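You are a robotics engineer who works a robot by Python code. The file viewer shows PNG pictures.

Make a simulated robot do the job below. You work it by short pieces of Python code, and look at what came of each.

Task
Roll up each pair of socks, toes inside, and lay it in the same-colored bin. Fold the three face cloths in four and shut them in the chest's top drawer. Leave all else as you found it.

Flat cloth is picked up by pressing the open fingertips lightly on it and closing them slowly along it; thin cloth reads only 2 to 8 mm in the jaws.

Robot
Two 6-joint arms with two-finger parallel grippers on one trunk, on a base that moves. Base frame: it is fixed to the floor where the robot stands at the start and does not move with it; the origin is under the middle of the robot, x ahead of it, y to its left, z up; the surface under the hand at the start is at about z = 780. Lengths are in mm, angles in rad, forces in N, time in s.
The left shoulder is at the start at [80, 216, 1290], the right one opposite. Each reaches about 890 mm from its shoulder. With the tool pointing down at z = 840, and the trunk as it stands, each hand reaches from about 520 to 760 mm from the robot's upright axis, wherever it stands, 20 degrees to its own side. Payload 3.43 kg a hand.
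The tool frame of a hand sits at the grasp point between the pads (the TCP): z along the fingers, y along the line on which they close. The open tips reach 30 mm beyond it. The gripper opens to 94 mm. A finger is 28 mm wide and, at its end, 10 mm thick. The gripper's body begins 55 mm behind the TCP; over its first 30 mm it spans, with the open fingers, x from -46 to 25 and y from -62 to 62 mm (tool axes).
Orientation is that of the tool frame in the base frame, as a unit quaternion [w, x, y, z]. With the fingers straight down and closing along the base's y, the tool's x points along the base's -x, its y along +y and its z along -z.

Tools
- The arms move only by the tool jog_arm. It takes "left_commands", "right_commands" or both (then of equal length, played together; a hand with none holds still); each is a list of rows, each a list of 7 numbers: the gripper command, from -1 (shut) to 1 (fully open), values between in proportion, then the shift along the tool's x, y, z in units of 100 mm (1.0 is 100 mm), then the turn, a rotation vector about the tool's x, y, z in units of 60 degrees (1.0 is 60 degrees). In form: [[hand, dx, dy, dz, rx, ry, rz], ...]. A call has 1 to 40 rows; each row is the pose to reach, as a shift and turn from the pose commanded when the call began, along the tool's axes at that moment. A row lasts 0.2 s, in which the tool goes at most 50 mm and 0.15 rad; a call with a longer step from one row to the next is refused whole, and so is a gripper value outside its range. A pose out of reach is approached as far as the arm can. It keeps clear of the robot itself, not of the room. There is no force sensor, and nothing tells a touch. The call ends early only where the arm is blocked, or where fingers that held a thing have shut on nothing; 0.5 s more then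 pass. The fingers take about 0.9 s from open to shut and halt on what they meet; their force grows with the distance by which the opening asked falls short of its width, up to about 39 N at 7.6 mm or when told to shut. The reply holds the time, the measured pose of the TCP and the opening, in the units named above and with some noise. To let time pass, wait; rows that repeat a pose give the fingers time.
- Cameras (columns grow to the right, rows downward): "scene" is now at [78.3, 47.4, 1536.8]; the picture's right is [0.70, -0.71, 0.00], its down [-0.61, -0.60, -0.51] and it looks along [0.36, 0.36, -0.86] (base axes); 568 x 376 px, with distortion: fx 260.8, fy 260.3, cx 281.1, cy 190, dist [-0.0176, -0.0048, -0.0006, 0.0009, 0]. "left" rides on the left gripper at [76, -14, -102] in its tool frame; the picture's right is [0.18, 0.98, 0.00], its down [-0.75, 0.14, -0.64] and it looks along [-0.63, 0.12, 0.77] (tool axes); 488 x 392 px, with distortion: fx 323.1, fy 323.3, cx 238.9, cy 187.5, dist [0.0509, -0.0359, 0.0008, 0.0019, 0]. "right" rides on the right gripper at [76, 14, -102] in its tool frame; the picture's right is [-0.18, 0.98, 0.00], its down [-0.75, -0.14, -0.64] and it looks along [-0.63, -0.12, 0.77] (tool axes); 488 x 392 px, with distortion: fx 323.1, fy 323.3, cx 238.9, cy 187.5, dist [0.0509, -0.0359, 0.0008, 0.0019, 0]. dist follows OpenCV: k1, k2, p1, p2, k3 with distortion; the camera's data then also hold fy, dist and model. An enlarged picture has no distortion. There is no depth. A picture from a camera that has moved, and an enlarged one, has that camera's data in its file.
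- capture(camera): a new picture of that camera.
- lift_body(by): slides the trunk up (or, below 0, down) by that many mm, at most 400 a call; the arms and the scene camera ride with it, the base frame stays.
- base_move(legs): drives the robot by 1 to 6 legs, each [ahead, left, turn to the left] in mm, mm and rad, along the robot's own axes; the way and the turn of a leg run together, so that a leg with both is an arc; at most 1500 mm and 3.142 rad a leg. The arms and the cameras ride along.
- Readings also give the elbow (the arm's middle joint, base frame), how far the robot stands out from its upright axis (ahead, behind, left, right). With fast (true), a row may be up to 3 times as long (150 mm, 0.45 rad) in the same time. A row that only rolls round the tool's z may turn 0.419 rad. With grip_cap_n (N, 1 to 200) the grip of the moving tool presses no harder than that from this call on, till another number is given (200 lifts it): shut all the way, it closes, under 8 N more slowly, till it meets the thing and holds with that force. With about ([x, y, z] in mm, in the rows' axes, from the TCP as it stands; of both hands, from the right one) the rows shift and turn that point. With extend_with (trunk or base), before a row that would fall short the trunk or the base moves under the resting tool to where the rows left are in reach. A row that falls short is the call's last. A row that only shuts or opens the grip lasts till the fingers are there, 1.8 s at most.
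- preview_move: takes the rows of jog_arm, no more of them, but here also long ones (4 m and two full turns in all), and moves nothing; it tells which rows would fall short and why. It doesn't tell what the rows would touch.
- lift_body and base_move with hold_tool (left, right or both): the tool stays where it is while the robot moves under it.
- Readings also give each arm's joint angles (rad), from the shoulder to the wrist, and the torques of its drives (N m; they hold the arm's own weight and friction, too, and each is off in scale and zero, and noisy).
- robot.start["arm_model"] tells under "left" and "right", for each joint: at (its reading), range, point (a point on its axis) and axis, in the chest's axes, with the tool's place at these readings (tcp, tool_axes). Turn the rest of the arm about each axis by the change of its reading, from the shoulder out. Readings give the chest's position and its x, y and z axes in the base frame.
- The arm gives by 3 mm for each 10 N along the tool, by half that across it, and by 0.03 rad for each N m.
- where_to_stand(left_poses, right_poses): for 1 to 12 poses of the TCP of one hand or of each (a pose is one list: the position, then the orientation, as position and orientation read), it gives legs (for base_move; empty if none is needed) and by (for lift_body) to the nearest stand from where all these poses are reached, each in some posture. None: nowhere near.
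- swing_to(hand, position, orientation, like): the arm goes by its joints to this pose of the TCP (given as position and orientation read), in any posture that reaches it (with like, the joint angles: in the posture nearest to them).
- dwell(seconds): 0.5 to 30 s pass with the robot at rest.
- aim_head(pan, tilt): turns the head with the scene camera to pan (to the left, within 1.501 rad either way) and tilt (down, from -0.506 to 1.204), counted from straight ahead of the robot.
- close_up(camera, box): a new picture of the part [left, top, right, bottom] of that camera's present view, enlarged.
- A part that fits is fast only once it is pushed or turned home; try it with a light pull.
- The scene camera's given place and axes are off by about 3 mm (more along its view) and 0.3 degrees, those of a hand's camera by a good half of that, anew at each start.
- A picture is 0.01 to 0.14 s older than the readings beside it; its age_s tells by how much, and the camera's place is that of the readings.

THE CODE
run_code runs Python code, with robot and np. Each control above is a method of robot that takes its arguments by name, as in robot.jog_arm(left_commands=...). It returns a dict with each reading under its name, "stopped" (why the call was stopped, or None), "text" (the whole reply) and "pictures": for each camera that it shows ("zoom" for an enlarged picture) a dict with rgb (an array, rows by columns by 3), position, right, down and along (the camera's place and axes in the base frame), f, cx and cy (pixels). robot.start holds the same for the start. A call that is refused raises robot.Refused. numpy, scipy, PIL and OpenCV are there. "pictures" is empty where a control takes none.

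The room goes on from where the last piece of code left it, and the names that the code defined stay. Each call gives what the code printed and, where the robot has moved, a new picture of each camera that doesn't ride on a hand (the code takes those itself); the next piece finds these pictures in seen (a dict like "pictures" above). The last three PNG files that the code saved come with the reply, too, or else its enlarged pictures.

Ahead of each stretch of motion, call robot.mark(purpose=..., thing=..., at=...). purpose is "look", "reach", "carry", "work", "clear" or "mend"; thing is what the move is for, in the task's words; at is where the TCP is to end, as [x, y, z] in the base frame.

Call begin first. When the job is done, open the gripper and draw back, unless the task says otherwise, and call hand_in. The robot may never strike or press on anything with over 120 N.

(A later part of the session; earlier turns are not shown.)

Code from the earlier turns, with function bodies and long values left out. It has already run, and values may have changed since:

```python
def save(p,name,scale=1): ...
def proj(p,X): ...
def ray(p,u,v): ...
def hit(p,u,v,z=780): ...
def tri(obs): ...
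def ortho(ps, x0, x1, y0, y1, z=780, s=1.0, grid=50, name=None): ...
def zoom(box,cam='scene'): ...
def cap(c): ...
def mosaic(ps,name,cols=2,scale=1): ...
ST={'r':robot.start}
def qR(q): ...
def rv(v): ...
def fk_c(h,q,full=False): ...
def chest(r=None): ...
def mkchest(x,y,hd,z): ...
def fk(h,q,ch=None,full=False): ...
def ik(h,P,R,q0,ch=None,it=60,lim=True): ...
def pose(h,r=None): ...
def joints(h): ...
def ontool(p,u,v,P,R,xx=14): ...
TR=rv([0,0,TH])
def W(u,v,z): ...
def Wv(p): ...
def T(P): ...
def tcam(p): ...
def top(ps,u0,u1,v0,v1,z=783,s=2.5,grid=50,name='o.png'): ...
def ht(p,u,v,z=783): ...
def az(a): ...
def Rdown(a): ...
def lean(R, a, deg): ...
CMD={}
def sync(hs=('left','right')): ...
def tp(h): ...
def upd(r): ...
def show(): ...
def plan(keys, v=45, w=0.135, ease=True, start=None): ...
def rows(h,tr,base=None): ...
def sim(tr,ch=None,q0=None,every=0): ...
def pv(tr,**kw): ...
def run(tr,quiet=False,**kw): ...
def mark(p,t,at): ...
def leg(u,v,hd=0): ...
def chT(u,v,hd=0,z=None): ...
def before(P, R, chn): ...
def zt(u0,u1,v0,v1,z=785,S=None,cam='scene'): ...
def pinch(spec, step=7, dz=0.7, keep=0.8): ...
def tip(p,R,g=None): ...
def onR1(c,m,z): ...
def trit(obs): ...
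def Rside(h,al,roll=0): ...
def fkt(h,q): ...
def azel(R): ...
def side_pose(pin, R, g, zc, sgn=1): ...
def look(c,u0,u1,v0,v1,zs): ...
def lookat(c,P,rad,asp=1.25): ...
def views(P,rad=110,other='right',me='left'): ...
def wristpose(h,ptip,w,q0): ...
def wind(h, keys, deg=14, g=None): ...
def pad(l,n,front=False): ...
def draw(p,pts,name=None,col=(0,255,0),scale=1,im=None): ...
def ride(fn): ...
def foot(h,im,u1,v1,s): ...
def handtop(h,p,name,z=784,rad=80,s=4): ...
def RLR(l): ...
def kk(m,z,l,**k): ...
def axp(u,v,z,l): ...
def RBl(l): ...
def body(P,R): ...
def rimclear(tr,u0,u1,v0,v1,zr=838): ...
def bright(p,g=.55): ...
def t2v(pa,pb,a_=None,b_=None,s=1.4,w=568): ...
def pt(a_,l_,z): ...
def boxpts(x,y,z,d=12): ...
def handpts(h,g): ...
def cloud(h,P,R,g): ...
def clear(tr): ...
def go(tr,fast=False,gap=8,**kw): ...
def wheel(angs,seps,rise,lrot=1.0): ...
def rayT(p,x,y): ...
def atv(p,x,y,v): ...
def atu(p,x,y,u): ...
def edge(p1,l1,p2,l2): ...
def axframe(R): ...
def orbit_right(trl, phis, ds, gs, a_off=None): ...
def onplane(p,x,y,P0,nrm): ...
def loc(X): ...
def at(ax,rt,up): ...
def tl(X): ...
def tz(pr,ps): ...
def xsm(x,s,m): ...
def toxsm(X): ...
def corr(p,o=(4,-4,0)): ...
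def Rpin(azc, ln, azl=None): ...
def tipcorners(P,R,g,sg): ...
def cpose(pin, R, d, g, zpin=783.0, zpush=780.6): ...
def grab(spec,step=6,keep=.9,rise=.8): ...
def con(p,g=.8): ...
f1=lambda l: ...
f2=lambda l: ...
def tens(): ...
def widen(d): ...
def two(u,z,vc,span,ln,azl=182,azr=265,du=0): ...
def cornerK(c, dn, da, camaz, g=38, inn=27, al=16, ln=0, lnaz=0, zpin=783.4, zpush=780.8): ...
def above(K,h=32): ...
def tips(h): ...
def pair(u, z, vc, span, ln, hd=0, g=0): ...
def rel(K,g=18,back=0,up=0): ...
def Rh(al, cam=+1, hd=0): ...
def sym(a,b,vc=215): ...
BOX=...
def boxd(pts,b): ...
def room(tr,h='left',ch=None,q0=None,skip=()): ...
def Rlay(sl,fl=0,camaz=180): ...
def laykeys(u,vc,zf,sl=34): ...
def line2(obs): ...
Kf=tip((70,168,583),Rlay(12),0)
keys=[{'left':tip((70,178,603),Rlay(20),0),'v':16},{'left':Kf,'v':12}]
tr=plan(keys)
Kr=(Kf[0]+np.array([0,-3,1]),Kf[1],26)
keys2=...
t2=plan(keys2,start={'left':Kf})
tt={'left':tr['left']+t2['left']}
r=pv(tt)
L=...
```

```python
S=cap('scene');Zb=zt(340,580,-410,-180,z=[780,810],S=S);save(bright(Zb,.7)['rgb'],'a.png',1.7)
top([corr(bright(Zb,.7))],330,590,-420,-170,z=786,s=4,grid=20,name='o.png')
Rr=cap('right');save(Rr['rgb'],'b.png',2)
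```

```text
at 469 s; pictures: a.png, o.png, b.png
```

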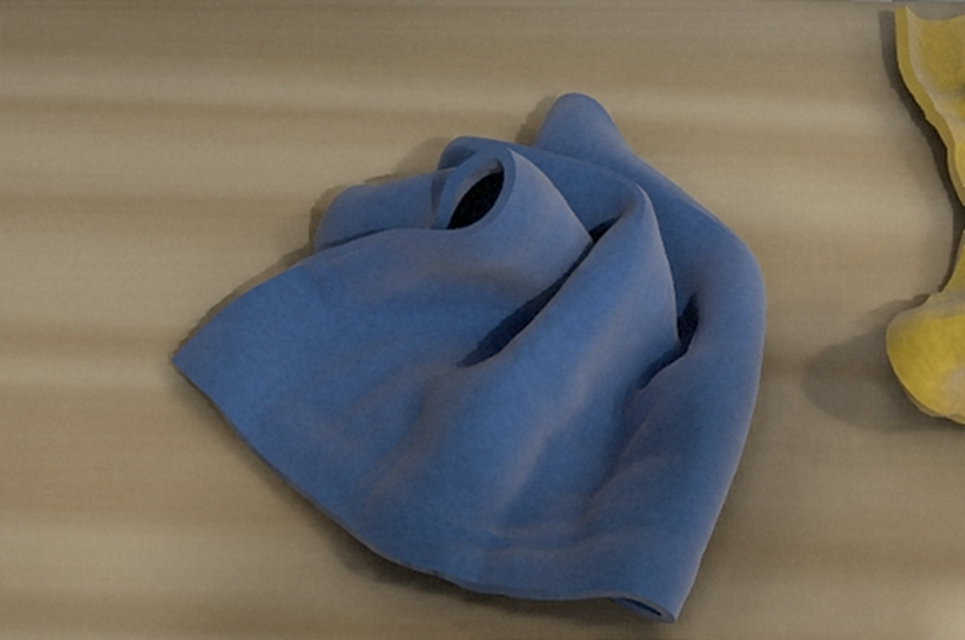

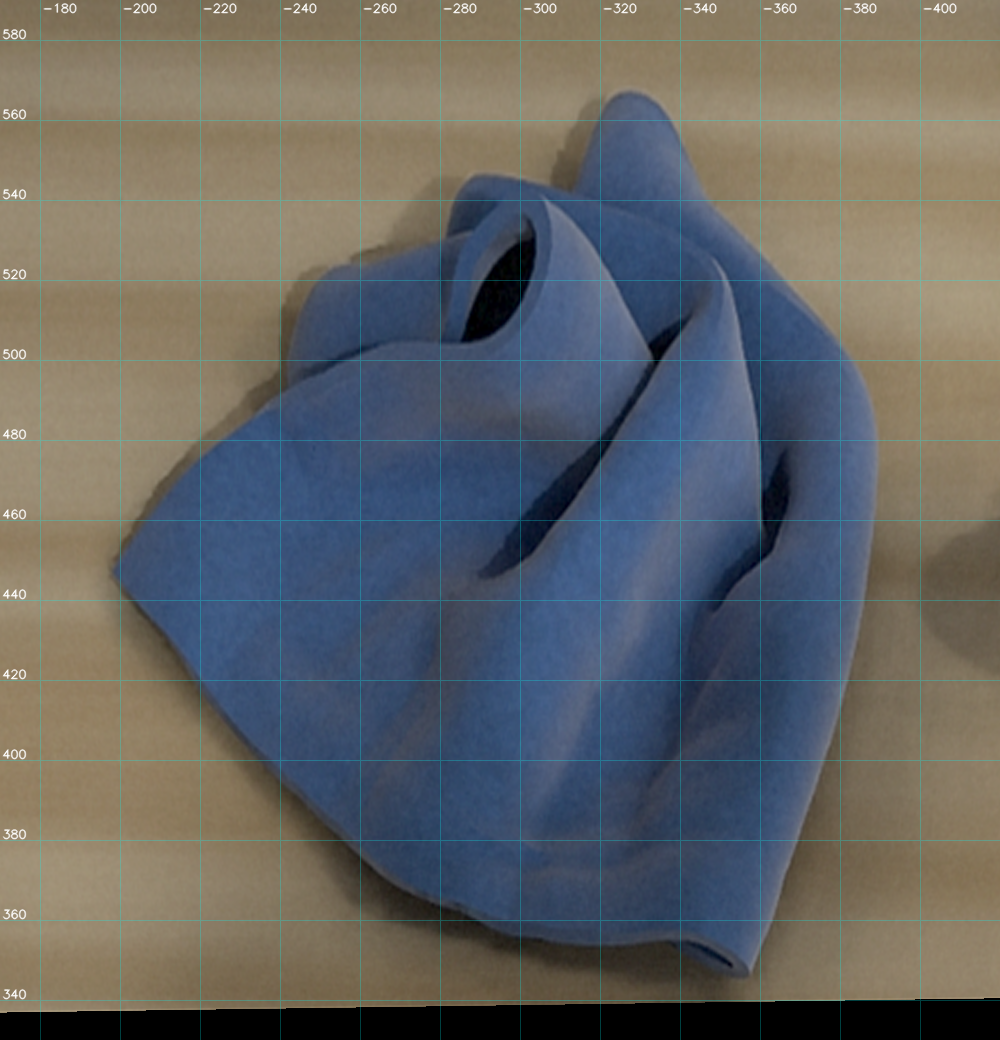

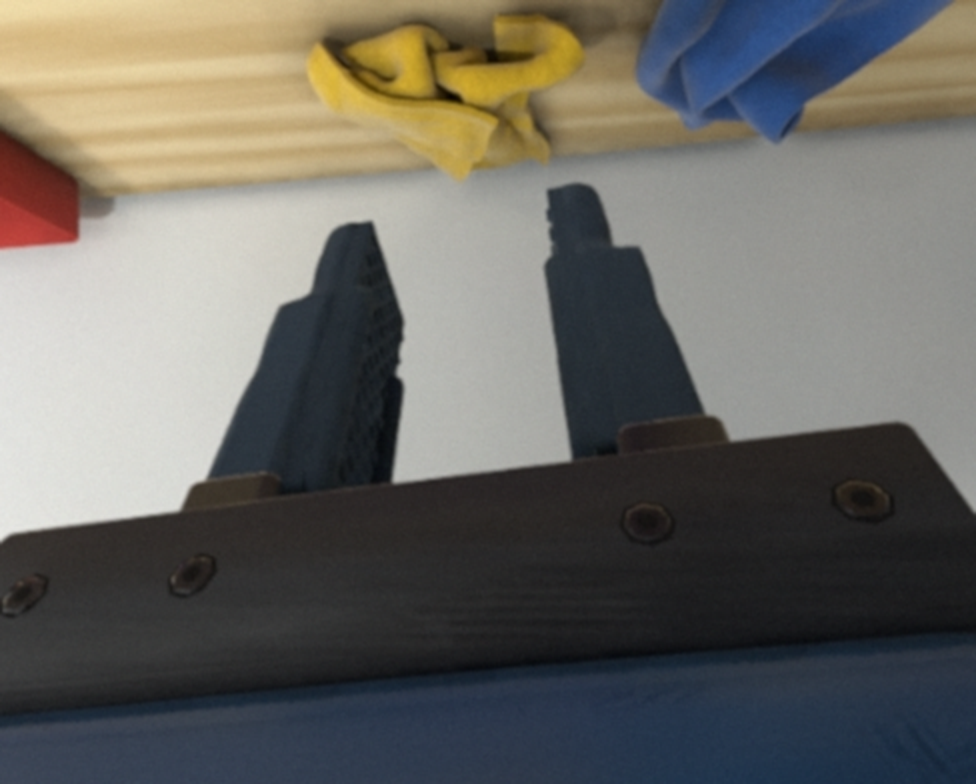

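```python
for zc in(1330,1280,1250):
    ch=chT(-329,-301,.8,zc)
    for da in(-36,-25):
        out=[]
        for ln in(20,25,30,35,40,45):
            K=cornerK((446,-198),da-90,da,da+180,al=26,inn=25,ln=ln,lnaz=da)
            q,e,er=ik('left',Wv(K[0]),TR@K[1],np.radians([-12,50,0,30,0,-60,-30]),ch,it=200);out.append((ln,round(e+300*er),round(np.degrees(q[3]))))
        print(zc,da,out)
```

```text
1330 -36 [(20, 65, 2), (25, 55, 2), (30, 45, 2), (35, 37, 2), (40, 35, 8), (45, 27, 20)]
1330 -25 [(20, 58, 2), (25, 45, 2), (30, 34, 2), (35, 24, 2), (40, 14, 24), (45, 3, 19)]
1280 -36 [(20, 41, 2), (25, 28, 2), (30, 15, 3), (35, 0, 14), (40, 0, 29), (45, 0, 35)]
1280 -25 [(20, 34, 2), (25, 19, 2), (30, 6, 15), (35, 0, 31), (40, 0, 39), (45, 0, 43)]
1250 -36 [(20, 28, 2), (25, 13, 2), (30, 0, 22), (35, 0, 34), (40, 0, 41), (45, 0, 45)]
1250 -25 [(20, 21, 2), (25, 5, 8), (30, 0, 32), (35, 0, 41), (40, 0, 47), (45, 0, 51)]
at 469 s; pictures: none, as the robot has not moved
```

```python
KA=cornerK((446,-198),-122,-32,148,al=27,inn=25,ln=31,lnaz=-32)
keys=[{'left':tip((130,100,880),lean(Rdown(175),0,20),44)},{'left':tip((300,-90,915),lean(Rdown(160),-20,27),38)},{'left':above(KA,32+80)}]
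tr=plan(keys,v=47);room(tr)
mark('reach','blue face cloth, free corner',KA[0])
if go(tr):
    ride(lambda: robot.lift_body(by=-80));show()
    L=cap('left');save(L['rgb'],'a.png',2);handtop('left',L,'o.png',z=784,rad=80,s=5)
    S=cap('scene');Z=zt(-20,150,130,340,z=[566,600],S=S);save(bright(Z,.6)['rgb'],'b.png',1.6)
```

```text
hand {}
forearm {}
left 14 rows; worst 0.0 min [  -6.    4.    0.   39.    5. -103.  -41.] max [ 40.  52.   0. 117.  18. -65. -21.] end [ -6.  52.   0.  39.  18. -65. -30.] elbow zmin 971
hand gap min 277 at row 10 lowest {'left': 804}
every row is in reach
t 472.1 stopped None chest [-329.5 -300.6 1329.7] hd 0.8
  left [ 453.4 -209.3  928.1] err [-0.1 -1.5  1.2] [ 0.1  0.  -0.2] open 37.8 q [ -6.  52.   0.  39.  18. -65. -30.] tau [0.29, 22.07, -0.08, 8.06, 0.33, 0.58, 0.07]
  right [ 188.8 -489.5 1020.9] err [-1.2  0.4  1. ] [-0.  -0.5  0.4] open 36.3 q [ -4.   2.   0. 134.  -3. -94.  -2.] tau [0.03, 7.15, -0.14, 8.71, -0.08, 0.59, 0.03]
t 473.7 stopped None chest [-329.4 -300.9 1250. ] hd 0.8
  left [ 453.3 -208.5  847.4] err [-0.3 -0.6  0.2] [ 0.1  0.  -0.2] open 37.8 q [ -6.  52.   0.  39.  18. -65. -30.] tau [-0.12, 22.8, 0.06, 7.58, 0.37, 0.62, 0.02]
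  right [ 189.1 -489.8  941.5] err [-1.   0.3  1.4] [ 0.  -0.5  0.3] open 36.3 q [ -4.   2.   0. 134.  -3. -94.  -2.] tau [-0.15, 6.48, -0.11, 8.15, -0.1, 0.7, 0.08]
at 474 s; pictures: scene, a.png, o.png, b.png
```

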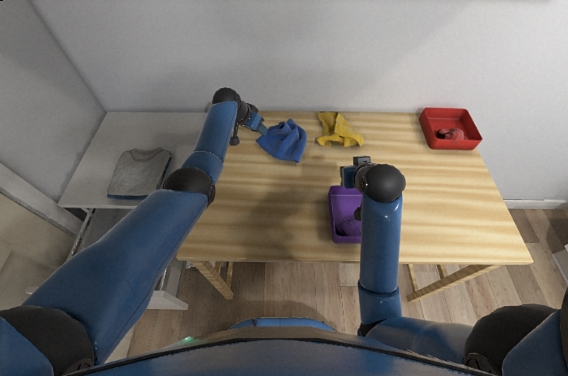

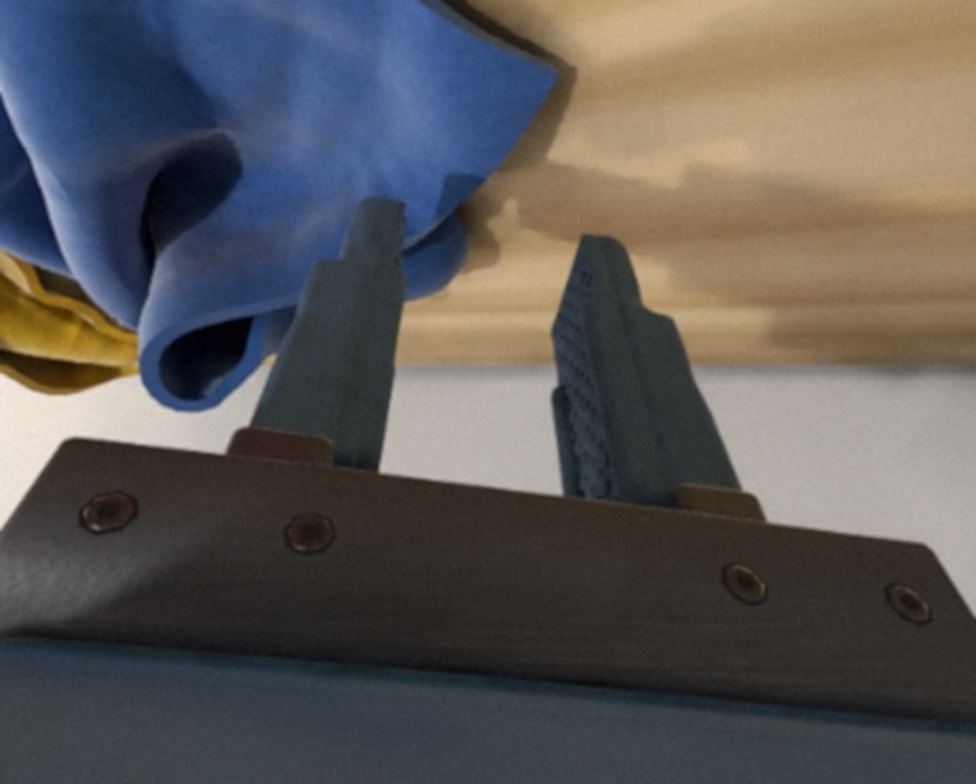

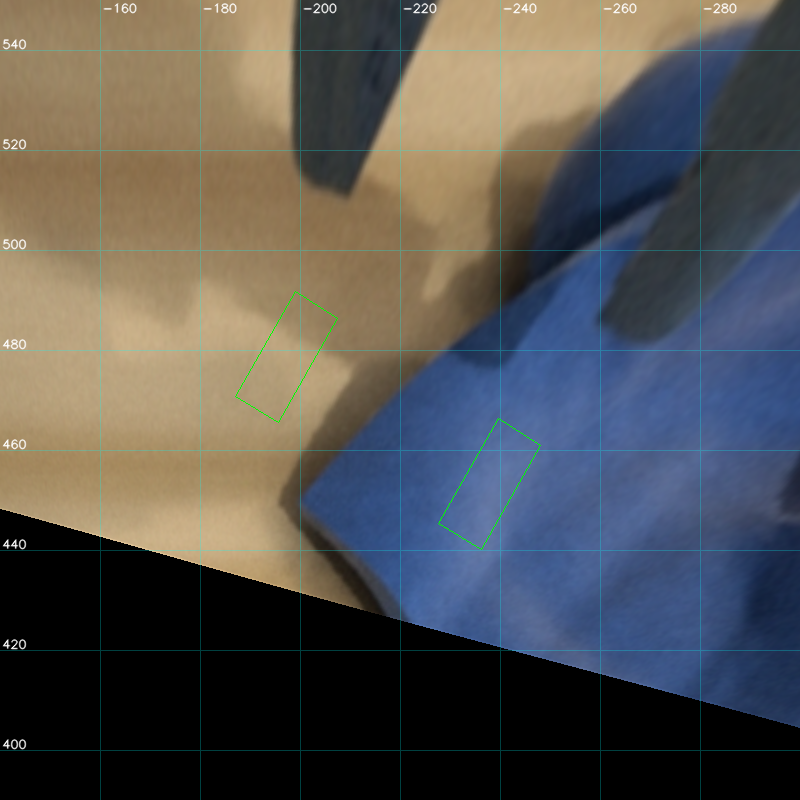

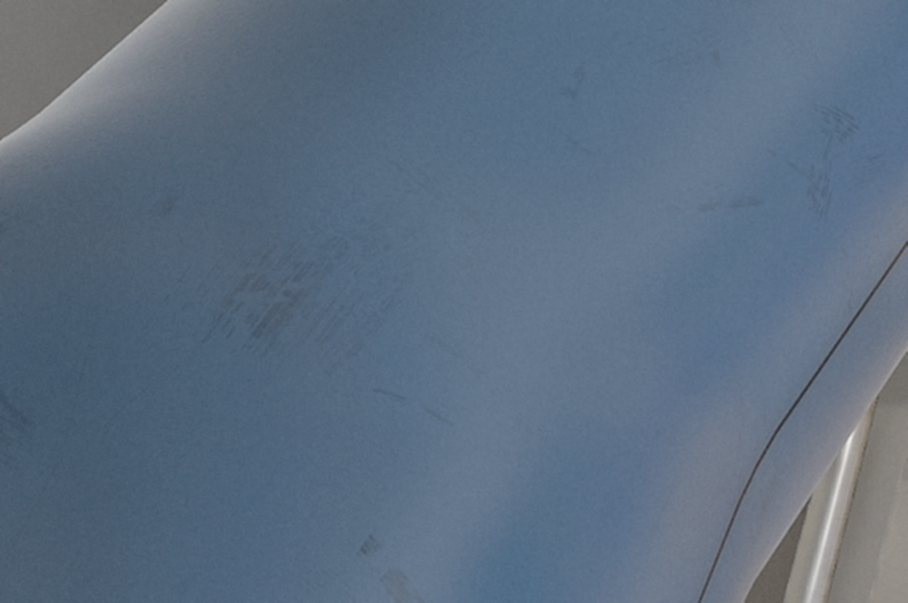

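```python
KA=cornerK((449,-200),-127,-39,143,al=30,inn=26,ln=31,lnaz=-37)
tr=plan([{'left':above(KA,10),'v':22},{'left':KA,'v':10}])
mark('reach','blue face cloth, free corner',KA[0])
if go(tr):
    run(grab({'left':az(-127)},rise=1.2))
    L=cap('left');save(L['rgb'],'a.png',2)
```

```text
left 4 rows; worst 3.3 min [ -6.  54.   0.  21.  20. -62. -40.] max [ -6.  59.   0.  34.  23. -56. -33.] end [ -6.  55.   0.  27.  22. -59. -38.] elbow zmin 1065
hand gap min 282 at row 0 lowest {'left': 780}
every row is in reach
t 475.2 stopped None chest [-329.2 -301.  1250.3] hd 0.8
  left [ 454.7 -213.6  815.8] err [-2.1  0.2  0.9] [ 0.1  0.2 -0. ] open 37.8 q [ -6.  63.   0.  11.  24. -51. -43.] tau [-0.01, 23.06, 0.02, 7.29, 0.27, 0.33, 0.09]
  right [ 189.1 -489.8  940.9] err [-1.   0.3  0.8] [ 0.  -0.4  0.3] open 36.3 q [ -4.   2.   0. 134.  -3. -94.  -2.] tau [-0.04, 6.85, -0.09, 8.81, -0.07, 0.62, 0.04]
t 477.8 stopped None chest [-329.2 -300.9 1249.8] hd 0.8
  left [ 447.9 -225.2  817.3] err [-0.6 -0.3  0.2] [ 0.1  0.2 -0.4] open 2.7 q [ -7.  55.   0.  27.  22. -59. -38.] tau [-0.22, 22.24, -0.04, 7.46, 0.39, 0.37, 0.03]
  right [ 189.2 -489.8  940.8] err [-0.9  0.3  0.7] [ 0.  -0.5  0.3] open 36.3 q [ -4.   2.   0. 134.  -3. -94.  -2.] tau [0.11, 6.78, -0.11, 8.9, -0.08, 0.58, 0.04]
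at 478 s; pictures: scene, a.png
```

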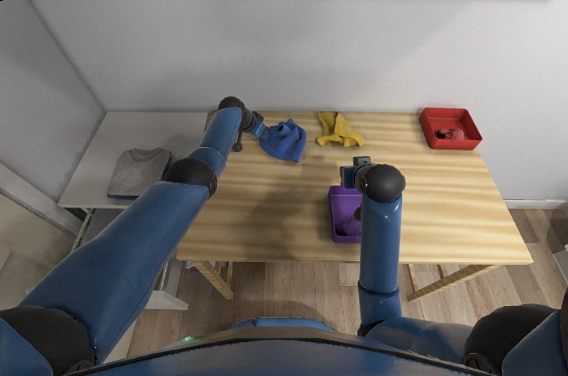

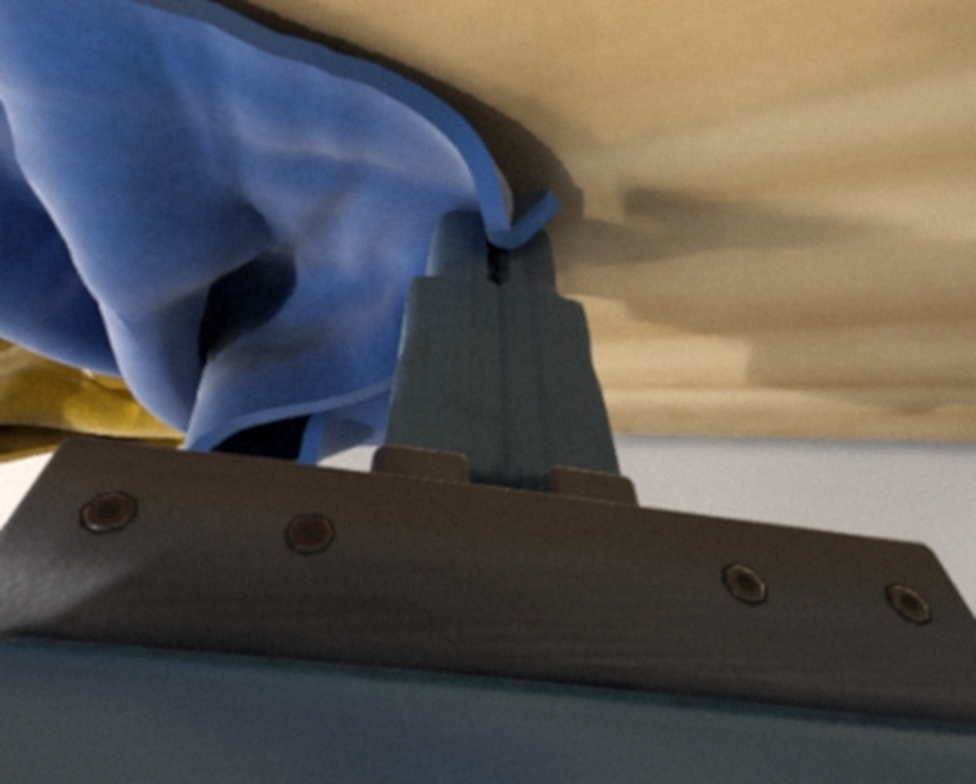

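```python
K=tip((300,-190,1040),lean(Rdown(165),-12,30),0)
mark('carry','blue face cloth: shake out and bring near',K[0])
ride(lambda: robot.lift_body(by=150))
tr=plan([{'left':K}],v=35)
if go(tr):
    L=cap('left');Rr=cap('right');mosaic([L,Rr],'b.png',2,2)
    S=cap('scene');Z=zt(220,520,-380,-90,z=[780,1040],S=S);save(bright(Z,.7)['rgb'],'a.png',1.6)
```

```text
left 7 rows; worst 0.0 min [-11.  22.   0.  43.   1. -98. -32.] max [ -7.  48.   0. 106.  19. -66.  -4.] end [-11.  22.   0. 106.   1. -98.  -4.] elbow zmin 1078
hand gap min 192 at row 6 lowest {'left': 941}
every row is in reach
t 482.3 stopped None chest [-329.2 -300.9 1399.1] hd 0.8
  left [ 285.1 -186.9 1066.5] err [-0.3 -0.   0.5] [-0.1 -0.1 -0.4] open 2.7 q [-11.  22.   0. 106.   1. -98.  -5.] tau [-0.03, 15.15, 0.03, 7.1, -0.1, 0.61, 0.1]
  right [ 189.4 -489.8 1090.6] err [-0.8  0.3  1.3] [ 0.  -0.5  0.3] open 36.3 q [ -4.   2.   0. 134.  -3. -94.  -2.] tau [-0.09, 6.76, -0.11, 8.96, -0.11, 0.61, 0.05]
at 483 s; pictures: scene, b.png, a.png
```

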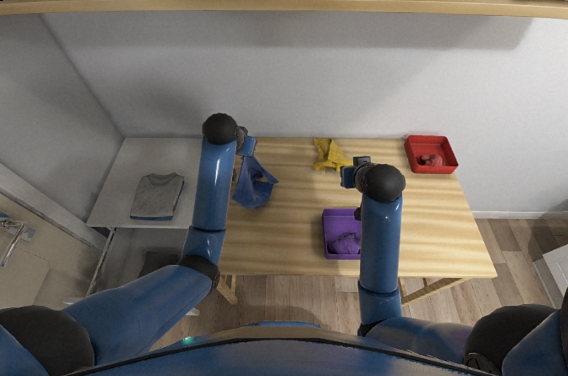

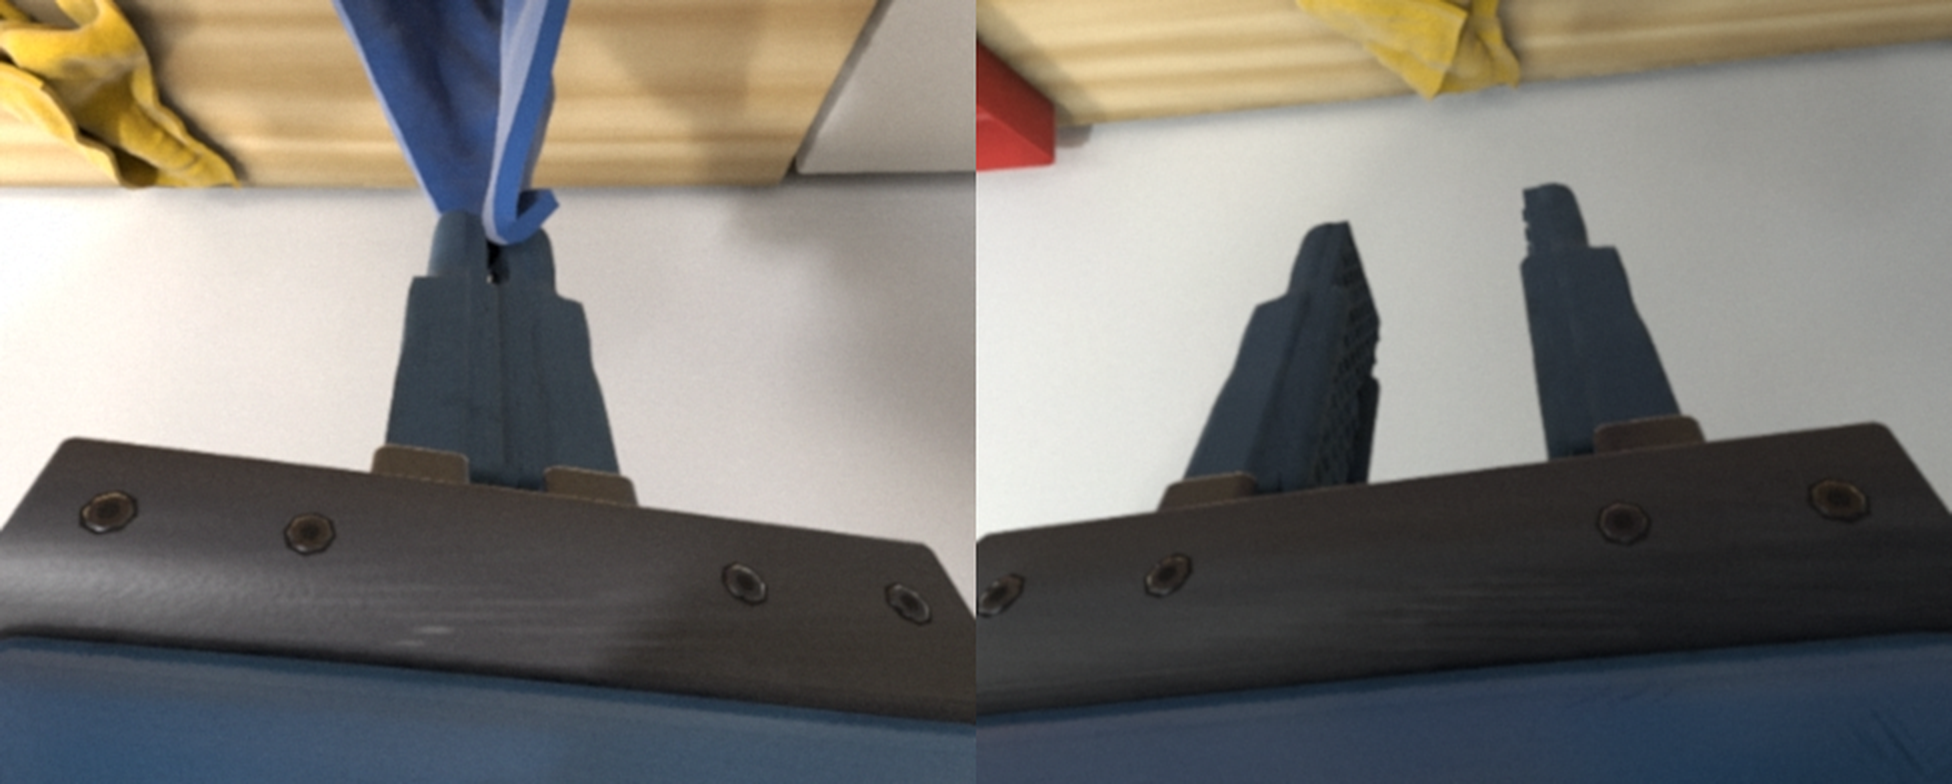

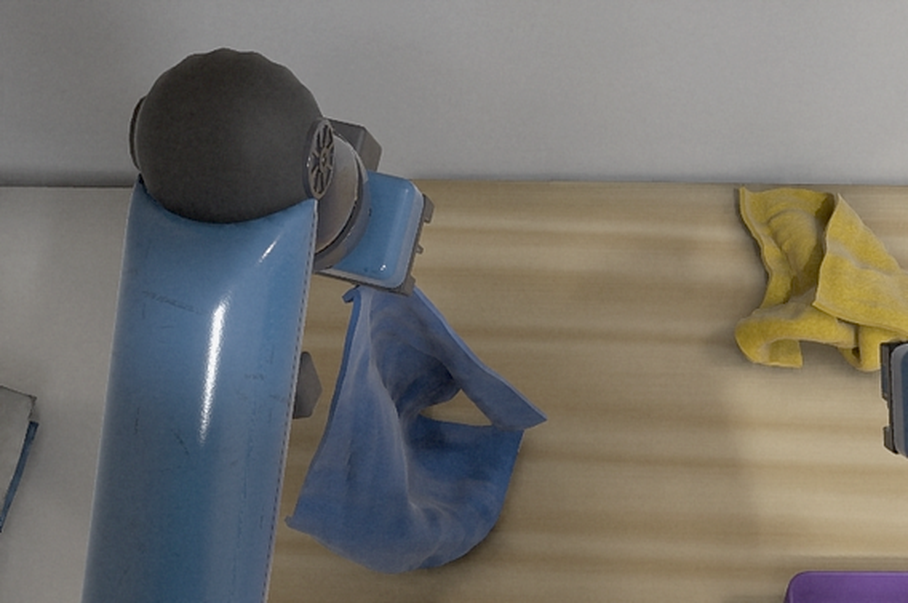

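```python
Zc=corr(Z);A=tips('left');print(A)
for nm,(x,y) in{'B':(287,522),'D':(548,420),'C':(522,431),'low':(400,572),'gapL':(422,413)}.items():
    print(nm,[(ht(Zc,x/1.6,y/1.6,z).round().tolist(),round(np.linalg.norm(ht(Zc,x/1.6,y/1.6,z)-A))) for z in(783,800,820,840,860)])
Z4=lookat('scene',(320,-235,860),105);save(bright(Z4,.6)['rgb'],'a.png',2)
```

```text
[ 300. -190. 1040.]
B [([282.0, -100.0, 783.0], 273), ([272.0, -104.0, 800.0], 256), ([261.0, -109.0, 820.0], 238), ([249.0, -113.0, 840.0], 220), ([237.0, -118.0, 860.0], 204)]
D [([373.0, -284.0, 783.0], 283), ([361.0, -284.0, 800.0], 265), ([347.0, -285.0, 820.0], 244), ([334.0, -285.0, 840.0], 224), ([320.0, -286.0, 860.0], 205)]
C [([363.0, -265.0, 783.0], 275), ([351.0, -265.0, 800.0], 257), ([338.0, -266.0, 820.0], 236), ([324.0, -267.0, 840.0], 216), ([310.0, -268.0, 860.0], 197)]
low [([243.0, -183.0, 783.0], 263), ([234.0, -186.0, 800.0], 249), ([223.0, -189.0, 820.0], 233), ([212.0, -191.0, 840.0], 218), ([201.0, -194.0, 860.0], 205)]
gapL [([378.0, -190.0, 783.0], 269), ([366.0, -192.0, 800.0], 249), ([352.0, -194.0, 820.0], 226), ([338.0, -197.0, 840.0], 204), ([324.0, -200.0, 860.0], 182)]
at 486 s; pictures: a.png
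```

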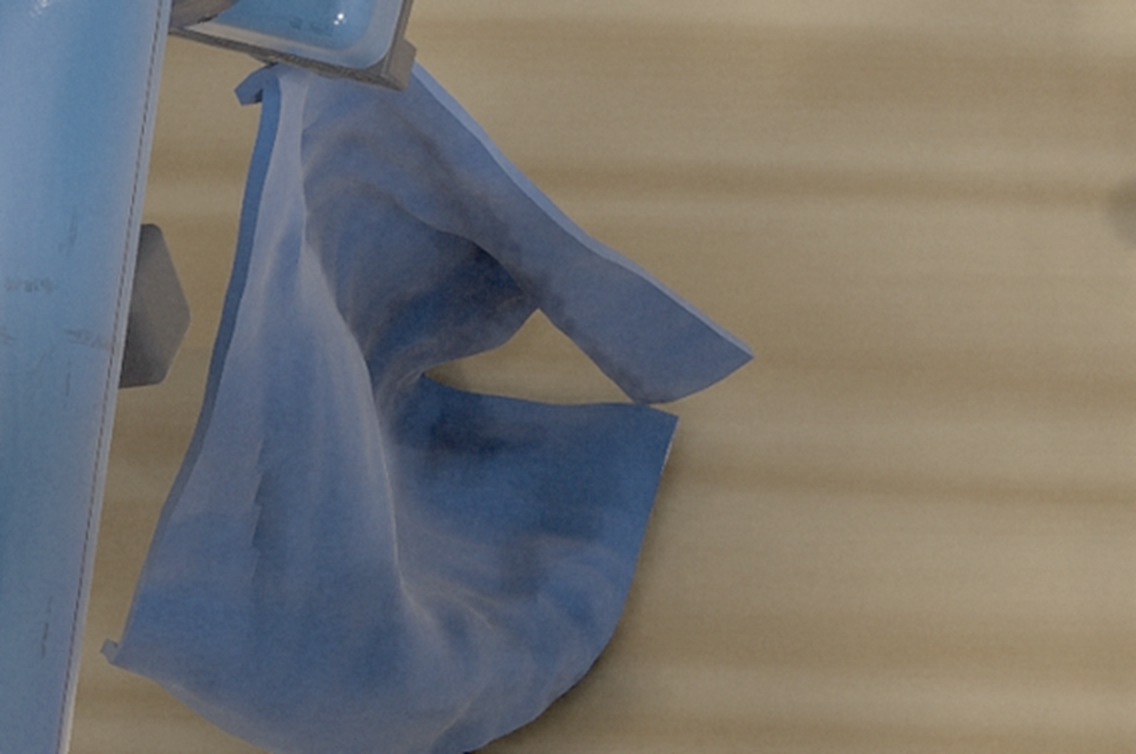

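```python
KL=tip((180,-160,1062),lean(Rdown(165),-12,31),0)
Dest=np.array([222,-255,858.])
RD=lean(Rdown(282),102,42)
KRp=tip(Dest-RD[:,2]*75,RD,50)
keys=[{'left':tip((235,-175,1052),lean(Rdown(165),-12,31),0),'right':(np.array([205,-440,1030.]),lean(Rdown(235),50,36),46)},{'left':KL,'right':KRp}]
tr=plan(keys);room(tr,'right')
mark('reach','blue face cloth, second corner',tip(Dest,RD)[0])
if go(tr):
    Rr=cap('right');save(Rr['rgb'],'b.png',2)
    S=cap('scene');Z=zt(120,360,-360,-60,z=[780,1040],S=S);save(bright(Z,.7)['rgb'],'a.png',1.8)
```

```text
hand {}
forearm {}
left 14 rows; worst 0.0 min [ -11.    8.    0.  107.    1. -109.   -5.] max [-10.  22.   0. 132.   2. -98.  -4.] end [ -10.    8.    0.  132.    2. -109.   -5.] elbow zmin 1045
right 14 rows; worst 0.0 min [  -6.    3.    0.   70.    0. -100.  -90.] max [  4.  26.   0. 133.  42. -94.  -5.] end [ -6.  26.   0.  70.  42. -98. -90.] elbow zmin 1039
hand gap min 159 at row 13 lowest {'left': 1034, 'right': 904}
every row is in reach
t 489.6 stopped None chest [-329.3 -300.8 1399.1] hd 0.8
  left [ 164.7 -156.4 1088.9] err [-0.2  0.4  1.2] [ 0.4  0.3 -0.3] open 2.7 q [ -10.    8.    0.  132.    1. -110.   -5.] tau [-0.16, 10.31, -0.01, 6.08, -0.14, 0.65, 0.14]
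  right [ 235.8 -322.5  937.1] err [-0.8  1.2  1.1] [-0.2 -0.2  0.3] open 48.4 q [ -6.  26.   0.  70.  42. -98. -90.] tau [-0.43, 13.17, -0.03, 10.04, 0.87, 0.01, 0.09]
at 490 s; pictures: scene, b.png, a.png
```

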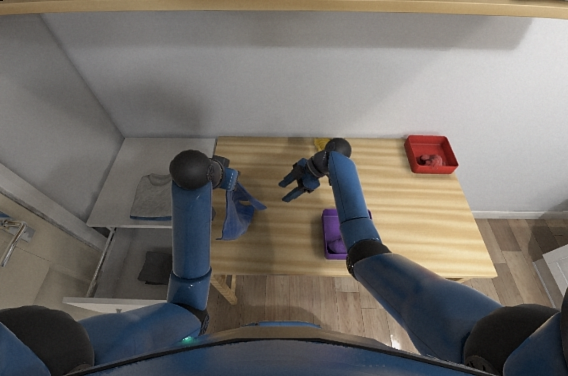

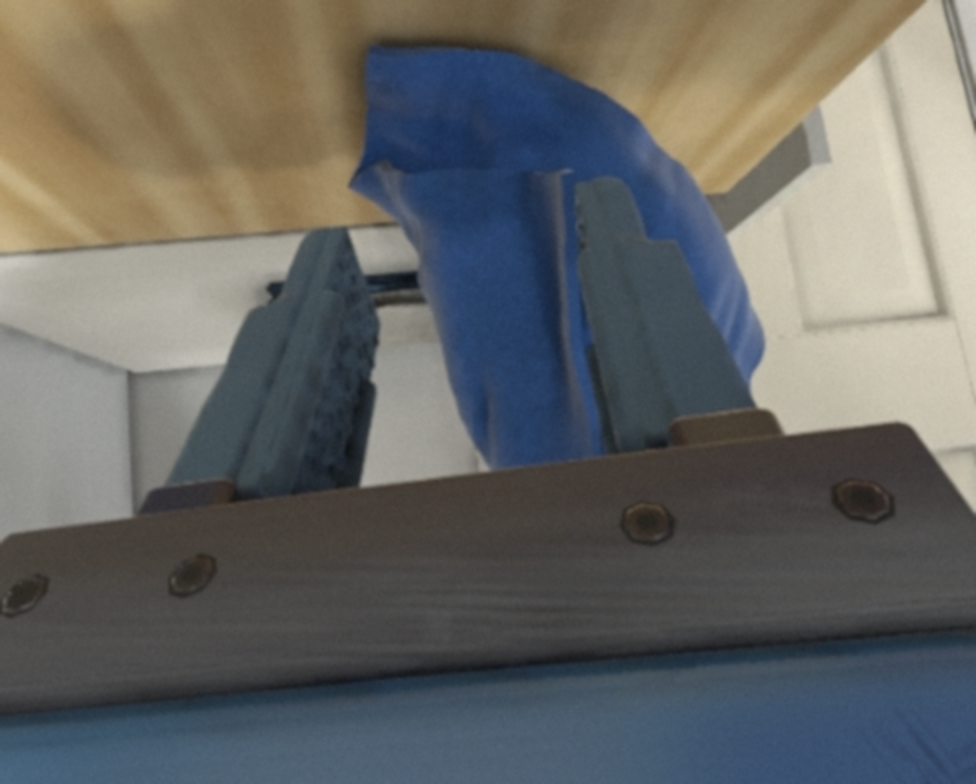

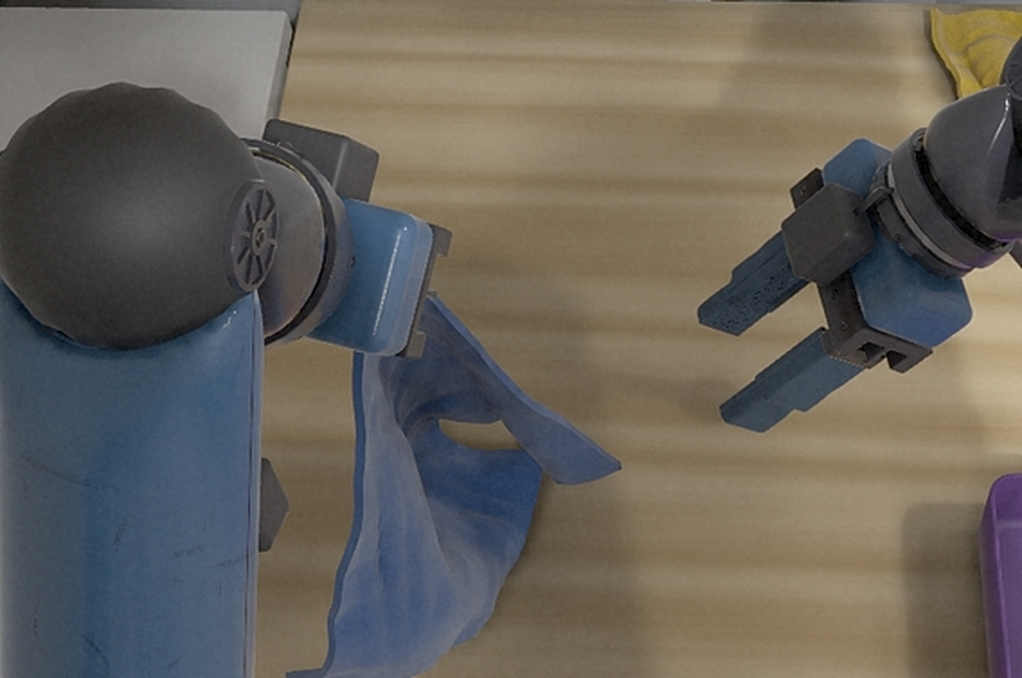

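```python
Zr=zoom([160,50,360,240],'right');save(bright(Zr,.7)['rgb'],'b.png',2)
Z4=lookat('scene',(205,-225,880),55);save(bright(Z4,.6)['rgb'],'a.png',1.8)
print(Zr['rgb'].shape,trit([(Rr,570/2,172/2),(corr(Z),621/1.8,467/1.8)]))
```

```text
(392, 488, 3) (array([ 195. , -250.2,  872.5]), array([4.7, 4.7]))
at 492 s; pictures: b.png, a.png
```

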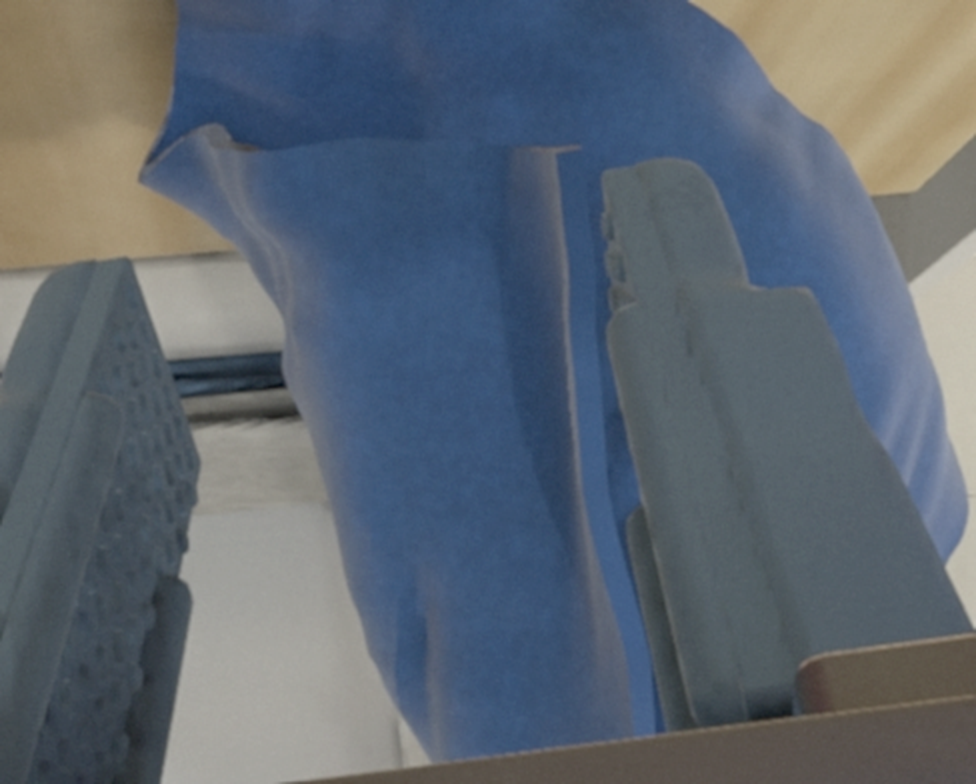

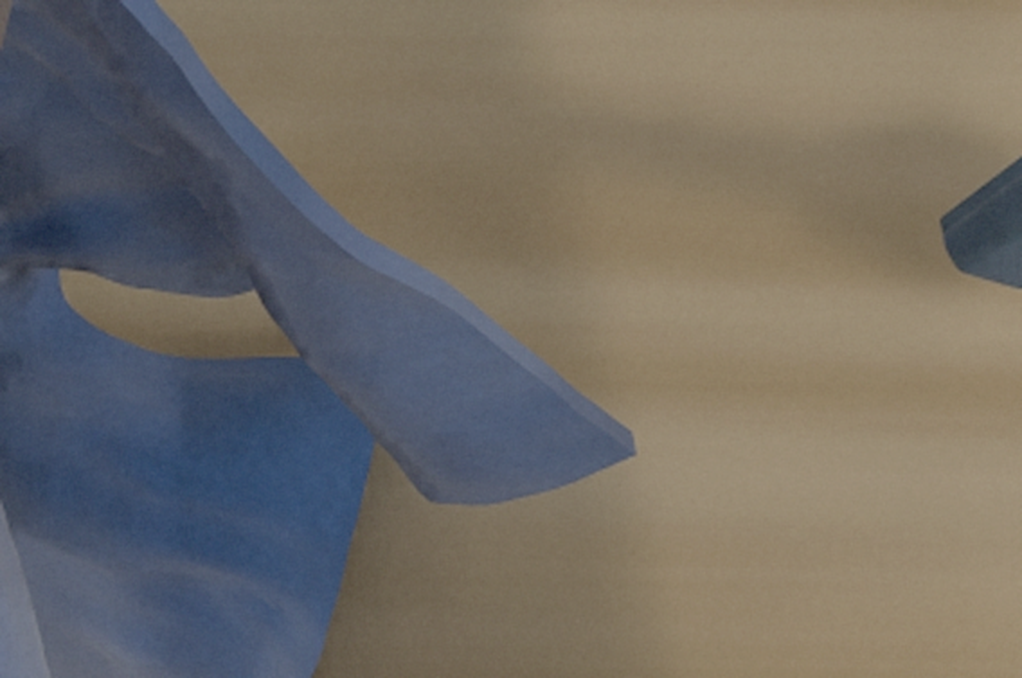

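```python
Z4c=corr(Z4)
def match(p1,xy,s1,p2,poly,s2):
    poly=np.array(poly,float)/s2;best=[]
    for i in range(len(poly)-1):
        for f in np.linspace(0,1,40):
            p=poly[i]*(1-f)+poly[i+1]*f;X,e=trit([(p1,xy[0]/s1,xy[1]/s1),(p2,p[0],p[1])]);best.append((float(np.sum(e)),X.round(1).tolist(),(p*s2).round().tolist()))
    return min(best)
print('D',trit([(Zr,568/2,150/2),(Z4c,635/1.8,445/1.8)]))
AD=[(568,150),(582,300),(595,500),(640,700),(650,735)]
for xy in[(540,368),(440,290),(350,240),(260,140)]:print('AD',match(Z4c,xy,1.8,Zr,AD,2))
DC=[(568,150),(510,148),(370,138),(260,150),(215,125),(140,182)]
for xy in[(560,485),(490,504),(435,500),(240,294),(65,270)]:print('DC',match(Z4c,xy,1.8,Zr,DC,2))
print(tips('left'))
```

```text
D (array([ 195. , -249.4,  869. ]), array([0.4, 0.4]))
AD (0.2, [193.0, -235.6, 898.9], [586.0, 356.0])
AD (0.2, [191.2, -222.0, 926.4], [602.0, 531.0])
AD (0.0, [186.7, -210.6, 948.5], [631.0, 659.0])
AD (11.2, [187.3, -199.9, 965.3], [650.0, 735.0])
DC (0.0, [191.3, -236.8, 862.8], [568.0, 150.0])
DC (0.0, [190.8, -225.0, 856.8], [553.0, 149.0])
DC (0.0, [194.2, -215.3, 851.4], [522.0, 148.0])
DC (0.0, [249.7, -175.3, 822.4], [223.0, 129.0])
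DC (0.0, [261.2, -141.8, 810.2], [178.0, 153.0])
[ 180. -160. 1062.]
at 492 s; pictures: none, as the robot has not moved
```

```python
RD=lean(Rdown(279.4),99.4,60);Tp=np.array([191.5,-225,875.5])
tr=plan([{'right':tip(Tp-RD[:,2]*50,RD,40),'v':30},{'right':tip(Tp,RD,40),'v':16}]);room(tr,'right')
mark('reach','blue face cloth, second corner',tip(Tp,RD)[0])
if go(tr):
    Rr=cap('right');save(bright(Rr,.8)['rgb'],'b.png',2)
    Z4=lookat('scene',(200,-235,885),60);save(bright(Z4,.6)['rgb'],'a.png',1.6)
```

```text
hand {'purple': (45, 3)}
forearm {}
right 7 rows; worst 0.0 min [-10.  21.   0.  59.  46. -97. -97.] max [ -5.  25.   0.  70.  60. -85. -90.] end [-10.  22.   0.  59.  60. -85. -97.] elbow zmin 1075
hand gap min 136 at row 6 lowest {'right': 854}
every row is in reach
t 493.8 stopped None chest [-329.1 -300.8 1399.1] hd 0.8
  left [ 164.6 -156.4 1088.8] err [-0.3  0.4  1.1] [ 0.  -0.1 -0.4] open 2.7 q [ -10.    8.    0.  132.    2. -109.   -5.] tau [-0.06, 9.56, 0.05, 6.37, -0.09, 0.69, 0.13]
  right [ 194.7 -249.8  891.7] err [-1.   0.8  1.2] [-0.1 -0.2  0.1] open 40.6 q [-10.  22.   0.  60.  60. -85. -97.] tau [0.28, 12.13, -0.27, 8.76, 1.27, -0.06, -0.01]
at 494 s; pictures: scene, b.png, a.png
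```

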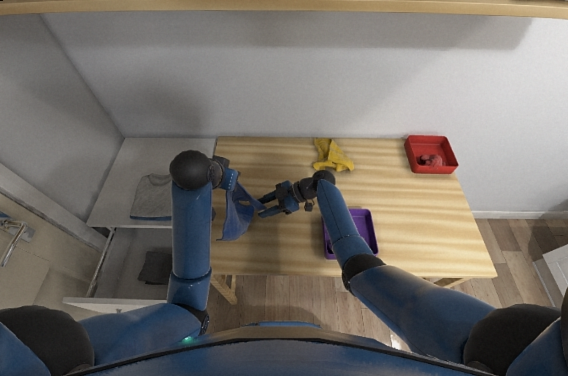

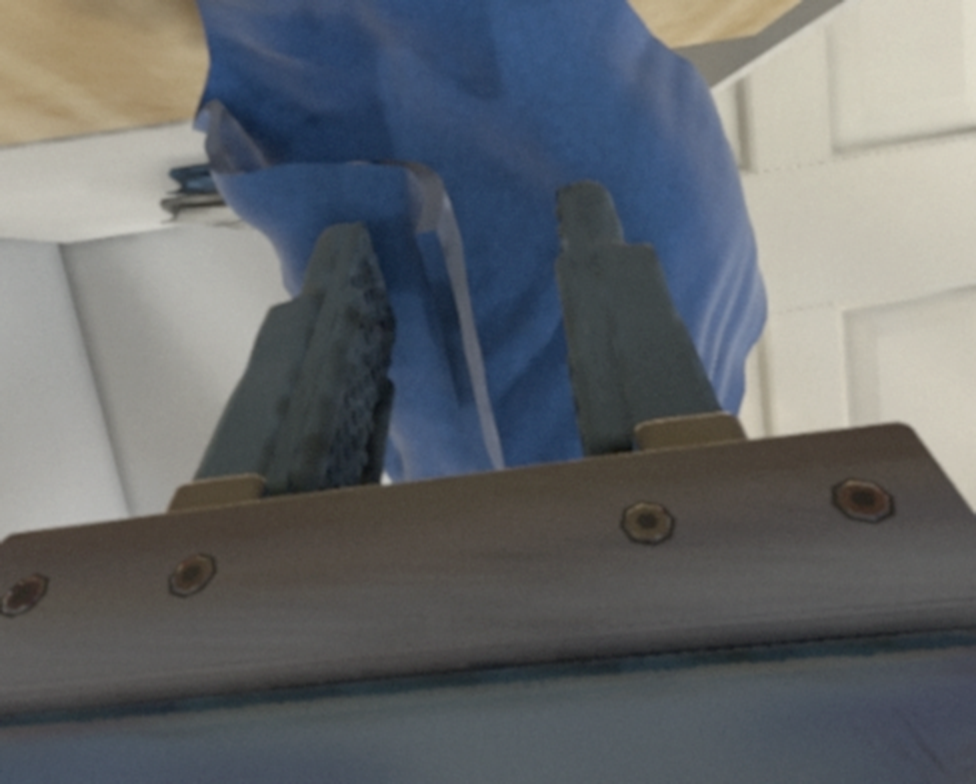

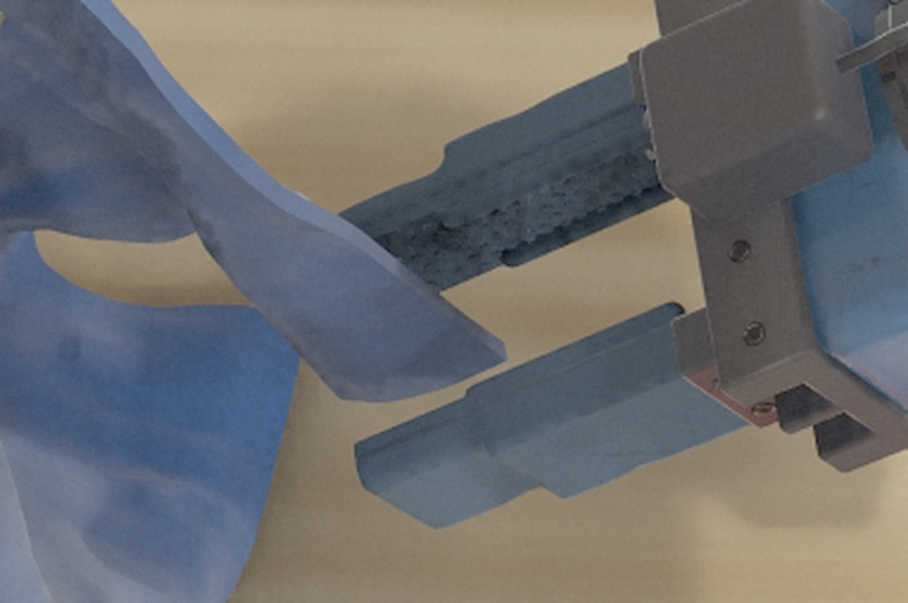

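```python
mark('work','blue face cloth: hang it out',[130,-300,1075])
P,R=CMD['right'];run({'right':[(P,R,g) for g in(28,16,6,0,0)]})
def pair(u,z,vc,span,ln,hd=0,g=0,il=0,ir=0):
    c=np.array([u,vc,z],float);e=az(90+hd)
    return {'left':tip(c+e*span/2,lean(lean(Rdown(90+hd),270+hd,il),hd,ln),g),'right':tip(c-e*span/2,lean(lean(Rdown(270+hd),90+hd,ir),hd,ln),g)}
ke=pair(135,1055,-200,198,27,0,il=26)
km={'left':tip((158,-128,1062),lean(lean(Rdown(126),306,14),0,29),0),'right':tip((165,-288,950),lean(lean(Rdown(275),95,32),0,14),0)}
tr=plan([km,ke],v=35)
print([round(np.linalg.norm(a[0]+30*a[1][:,2]-b[0]-30*b[1][:,2])) for a,b in zip(tr['left'],tr['right'])])
if 2<ST['r']['right_opening']<9 and go(tr):
    print(tens())
    S=cap('scene');Z=zt(20,280,-380,-30,z=[780,1060],S=S);save(bright(Z,.7)['rgb'],'a.png',1.6)
    L=cap('left');Rr=cap('right');mosaic([L,Rr],'b.png',2,2)
```

```text
t 495.9 stopped None chest [-329.2 -300.9 1399.1] hd 0.8
  left [ 164.6 -156.5 1088.7] err [-0.3  0.3  1. ] [ 0.  -0.1 -0.4] open 2.7 q [ -10.    8.    0.  132.    2. -109.   -5.] tau [-0.1, 9.65, -0.01, 6.36, -0.1, 0.68, 0.12]
  right [ 195.4 -250.9  891.6] err [-0.3 -0.3  1.1] [ 0.1 -0.2 -0.1] open 2.7 q [-10.  22.   0.  60.  60. -85. -97.] tau [-0.18, 12.04, -0.07, 9.37, 1.25, -0.12, 0.04]
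[197, 197, 197, 198, 198, 196, 193, 191, 190, 191, 195, 198]
left 12 rows; worst 0.0 min [  -9.   -1.    0.  133.    2. -113.  -92.] max [  16.    7.    0.  139.   36. -100.   -9.] end [  16.    3.    0.  133.   36. -113.  -92.] elbow zmin 1036
right 12 rows; worst 2.7 min [ -37.    7.    0.   65.  -18. -115.  -94.] max [-10.  20.   0. 126.  58. -85. -63.] end [ -37.   12.    0.  126.  -18. -115.  -63.] elbow zmin 1044
hand gap min 122 at row 11 lowest {'left': 1044, 'right': 865}
every row is in reach
t 498.8 stopped None chest [-328.9 -300.8 1399.1] hd 0.8
  left [ 122.7  -88.  1080.7] err [-0.1 -0.2  1.7] [ 0.2  0.1 -0.2] open 2.3 q [  15.    3.    0.  133.   36. -114.  -92.] tau [0.61, 9.08, -0.03, 6.09, -0.09, 0.55, -0.02]
  right [ 120.1 -298.5 1082.3] err [-1.2  0.5  0.6] [ 0.2 -0.3  0.1] open 2.7 q [ -38.   12.    0.  127.  -18. -115.  -63.] tau [0.59, 8.44, -0.09, 7.9, -0.95, 0.34, 0.12]
1.0434782608695652
at 499 s; pictures: scene, a.png, b.png
```

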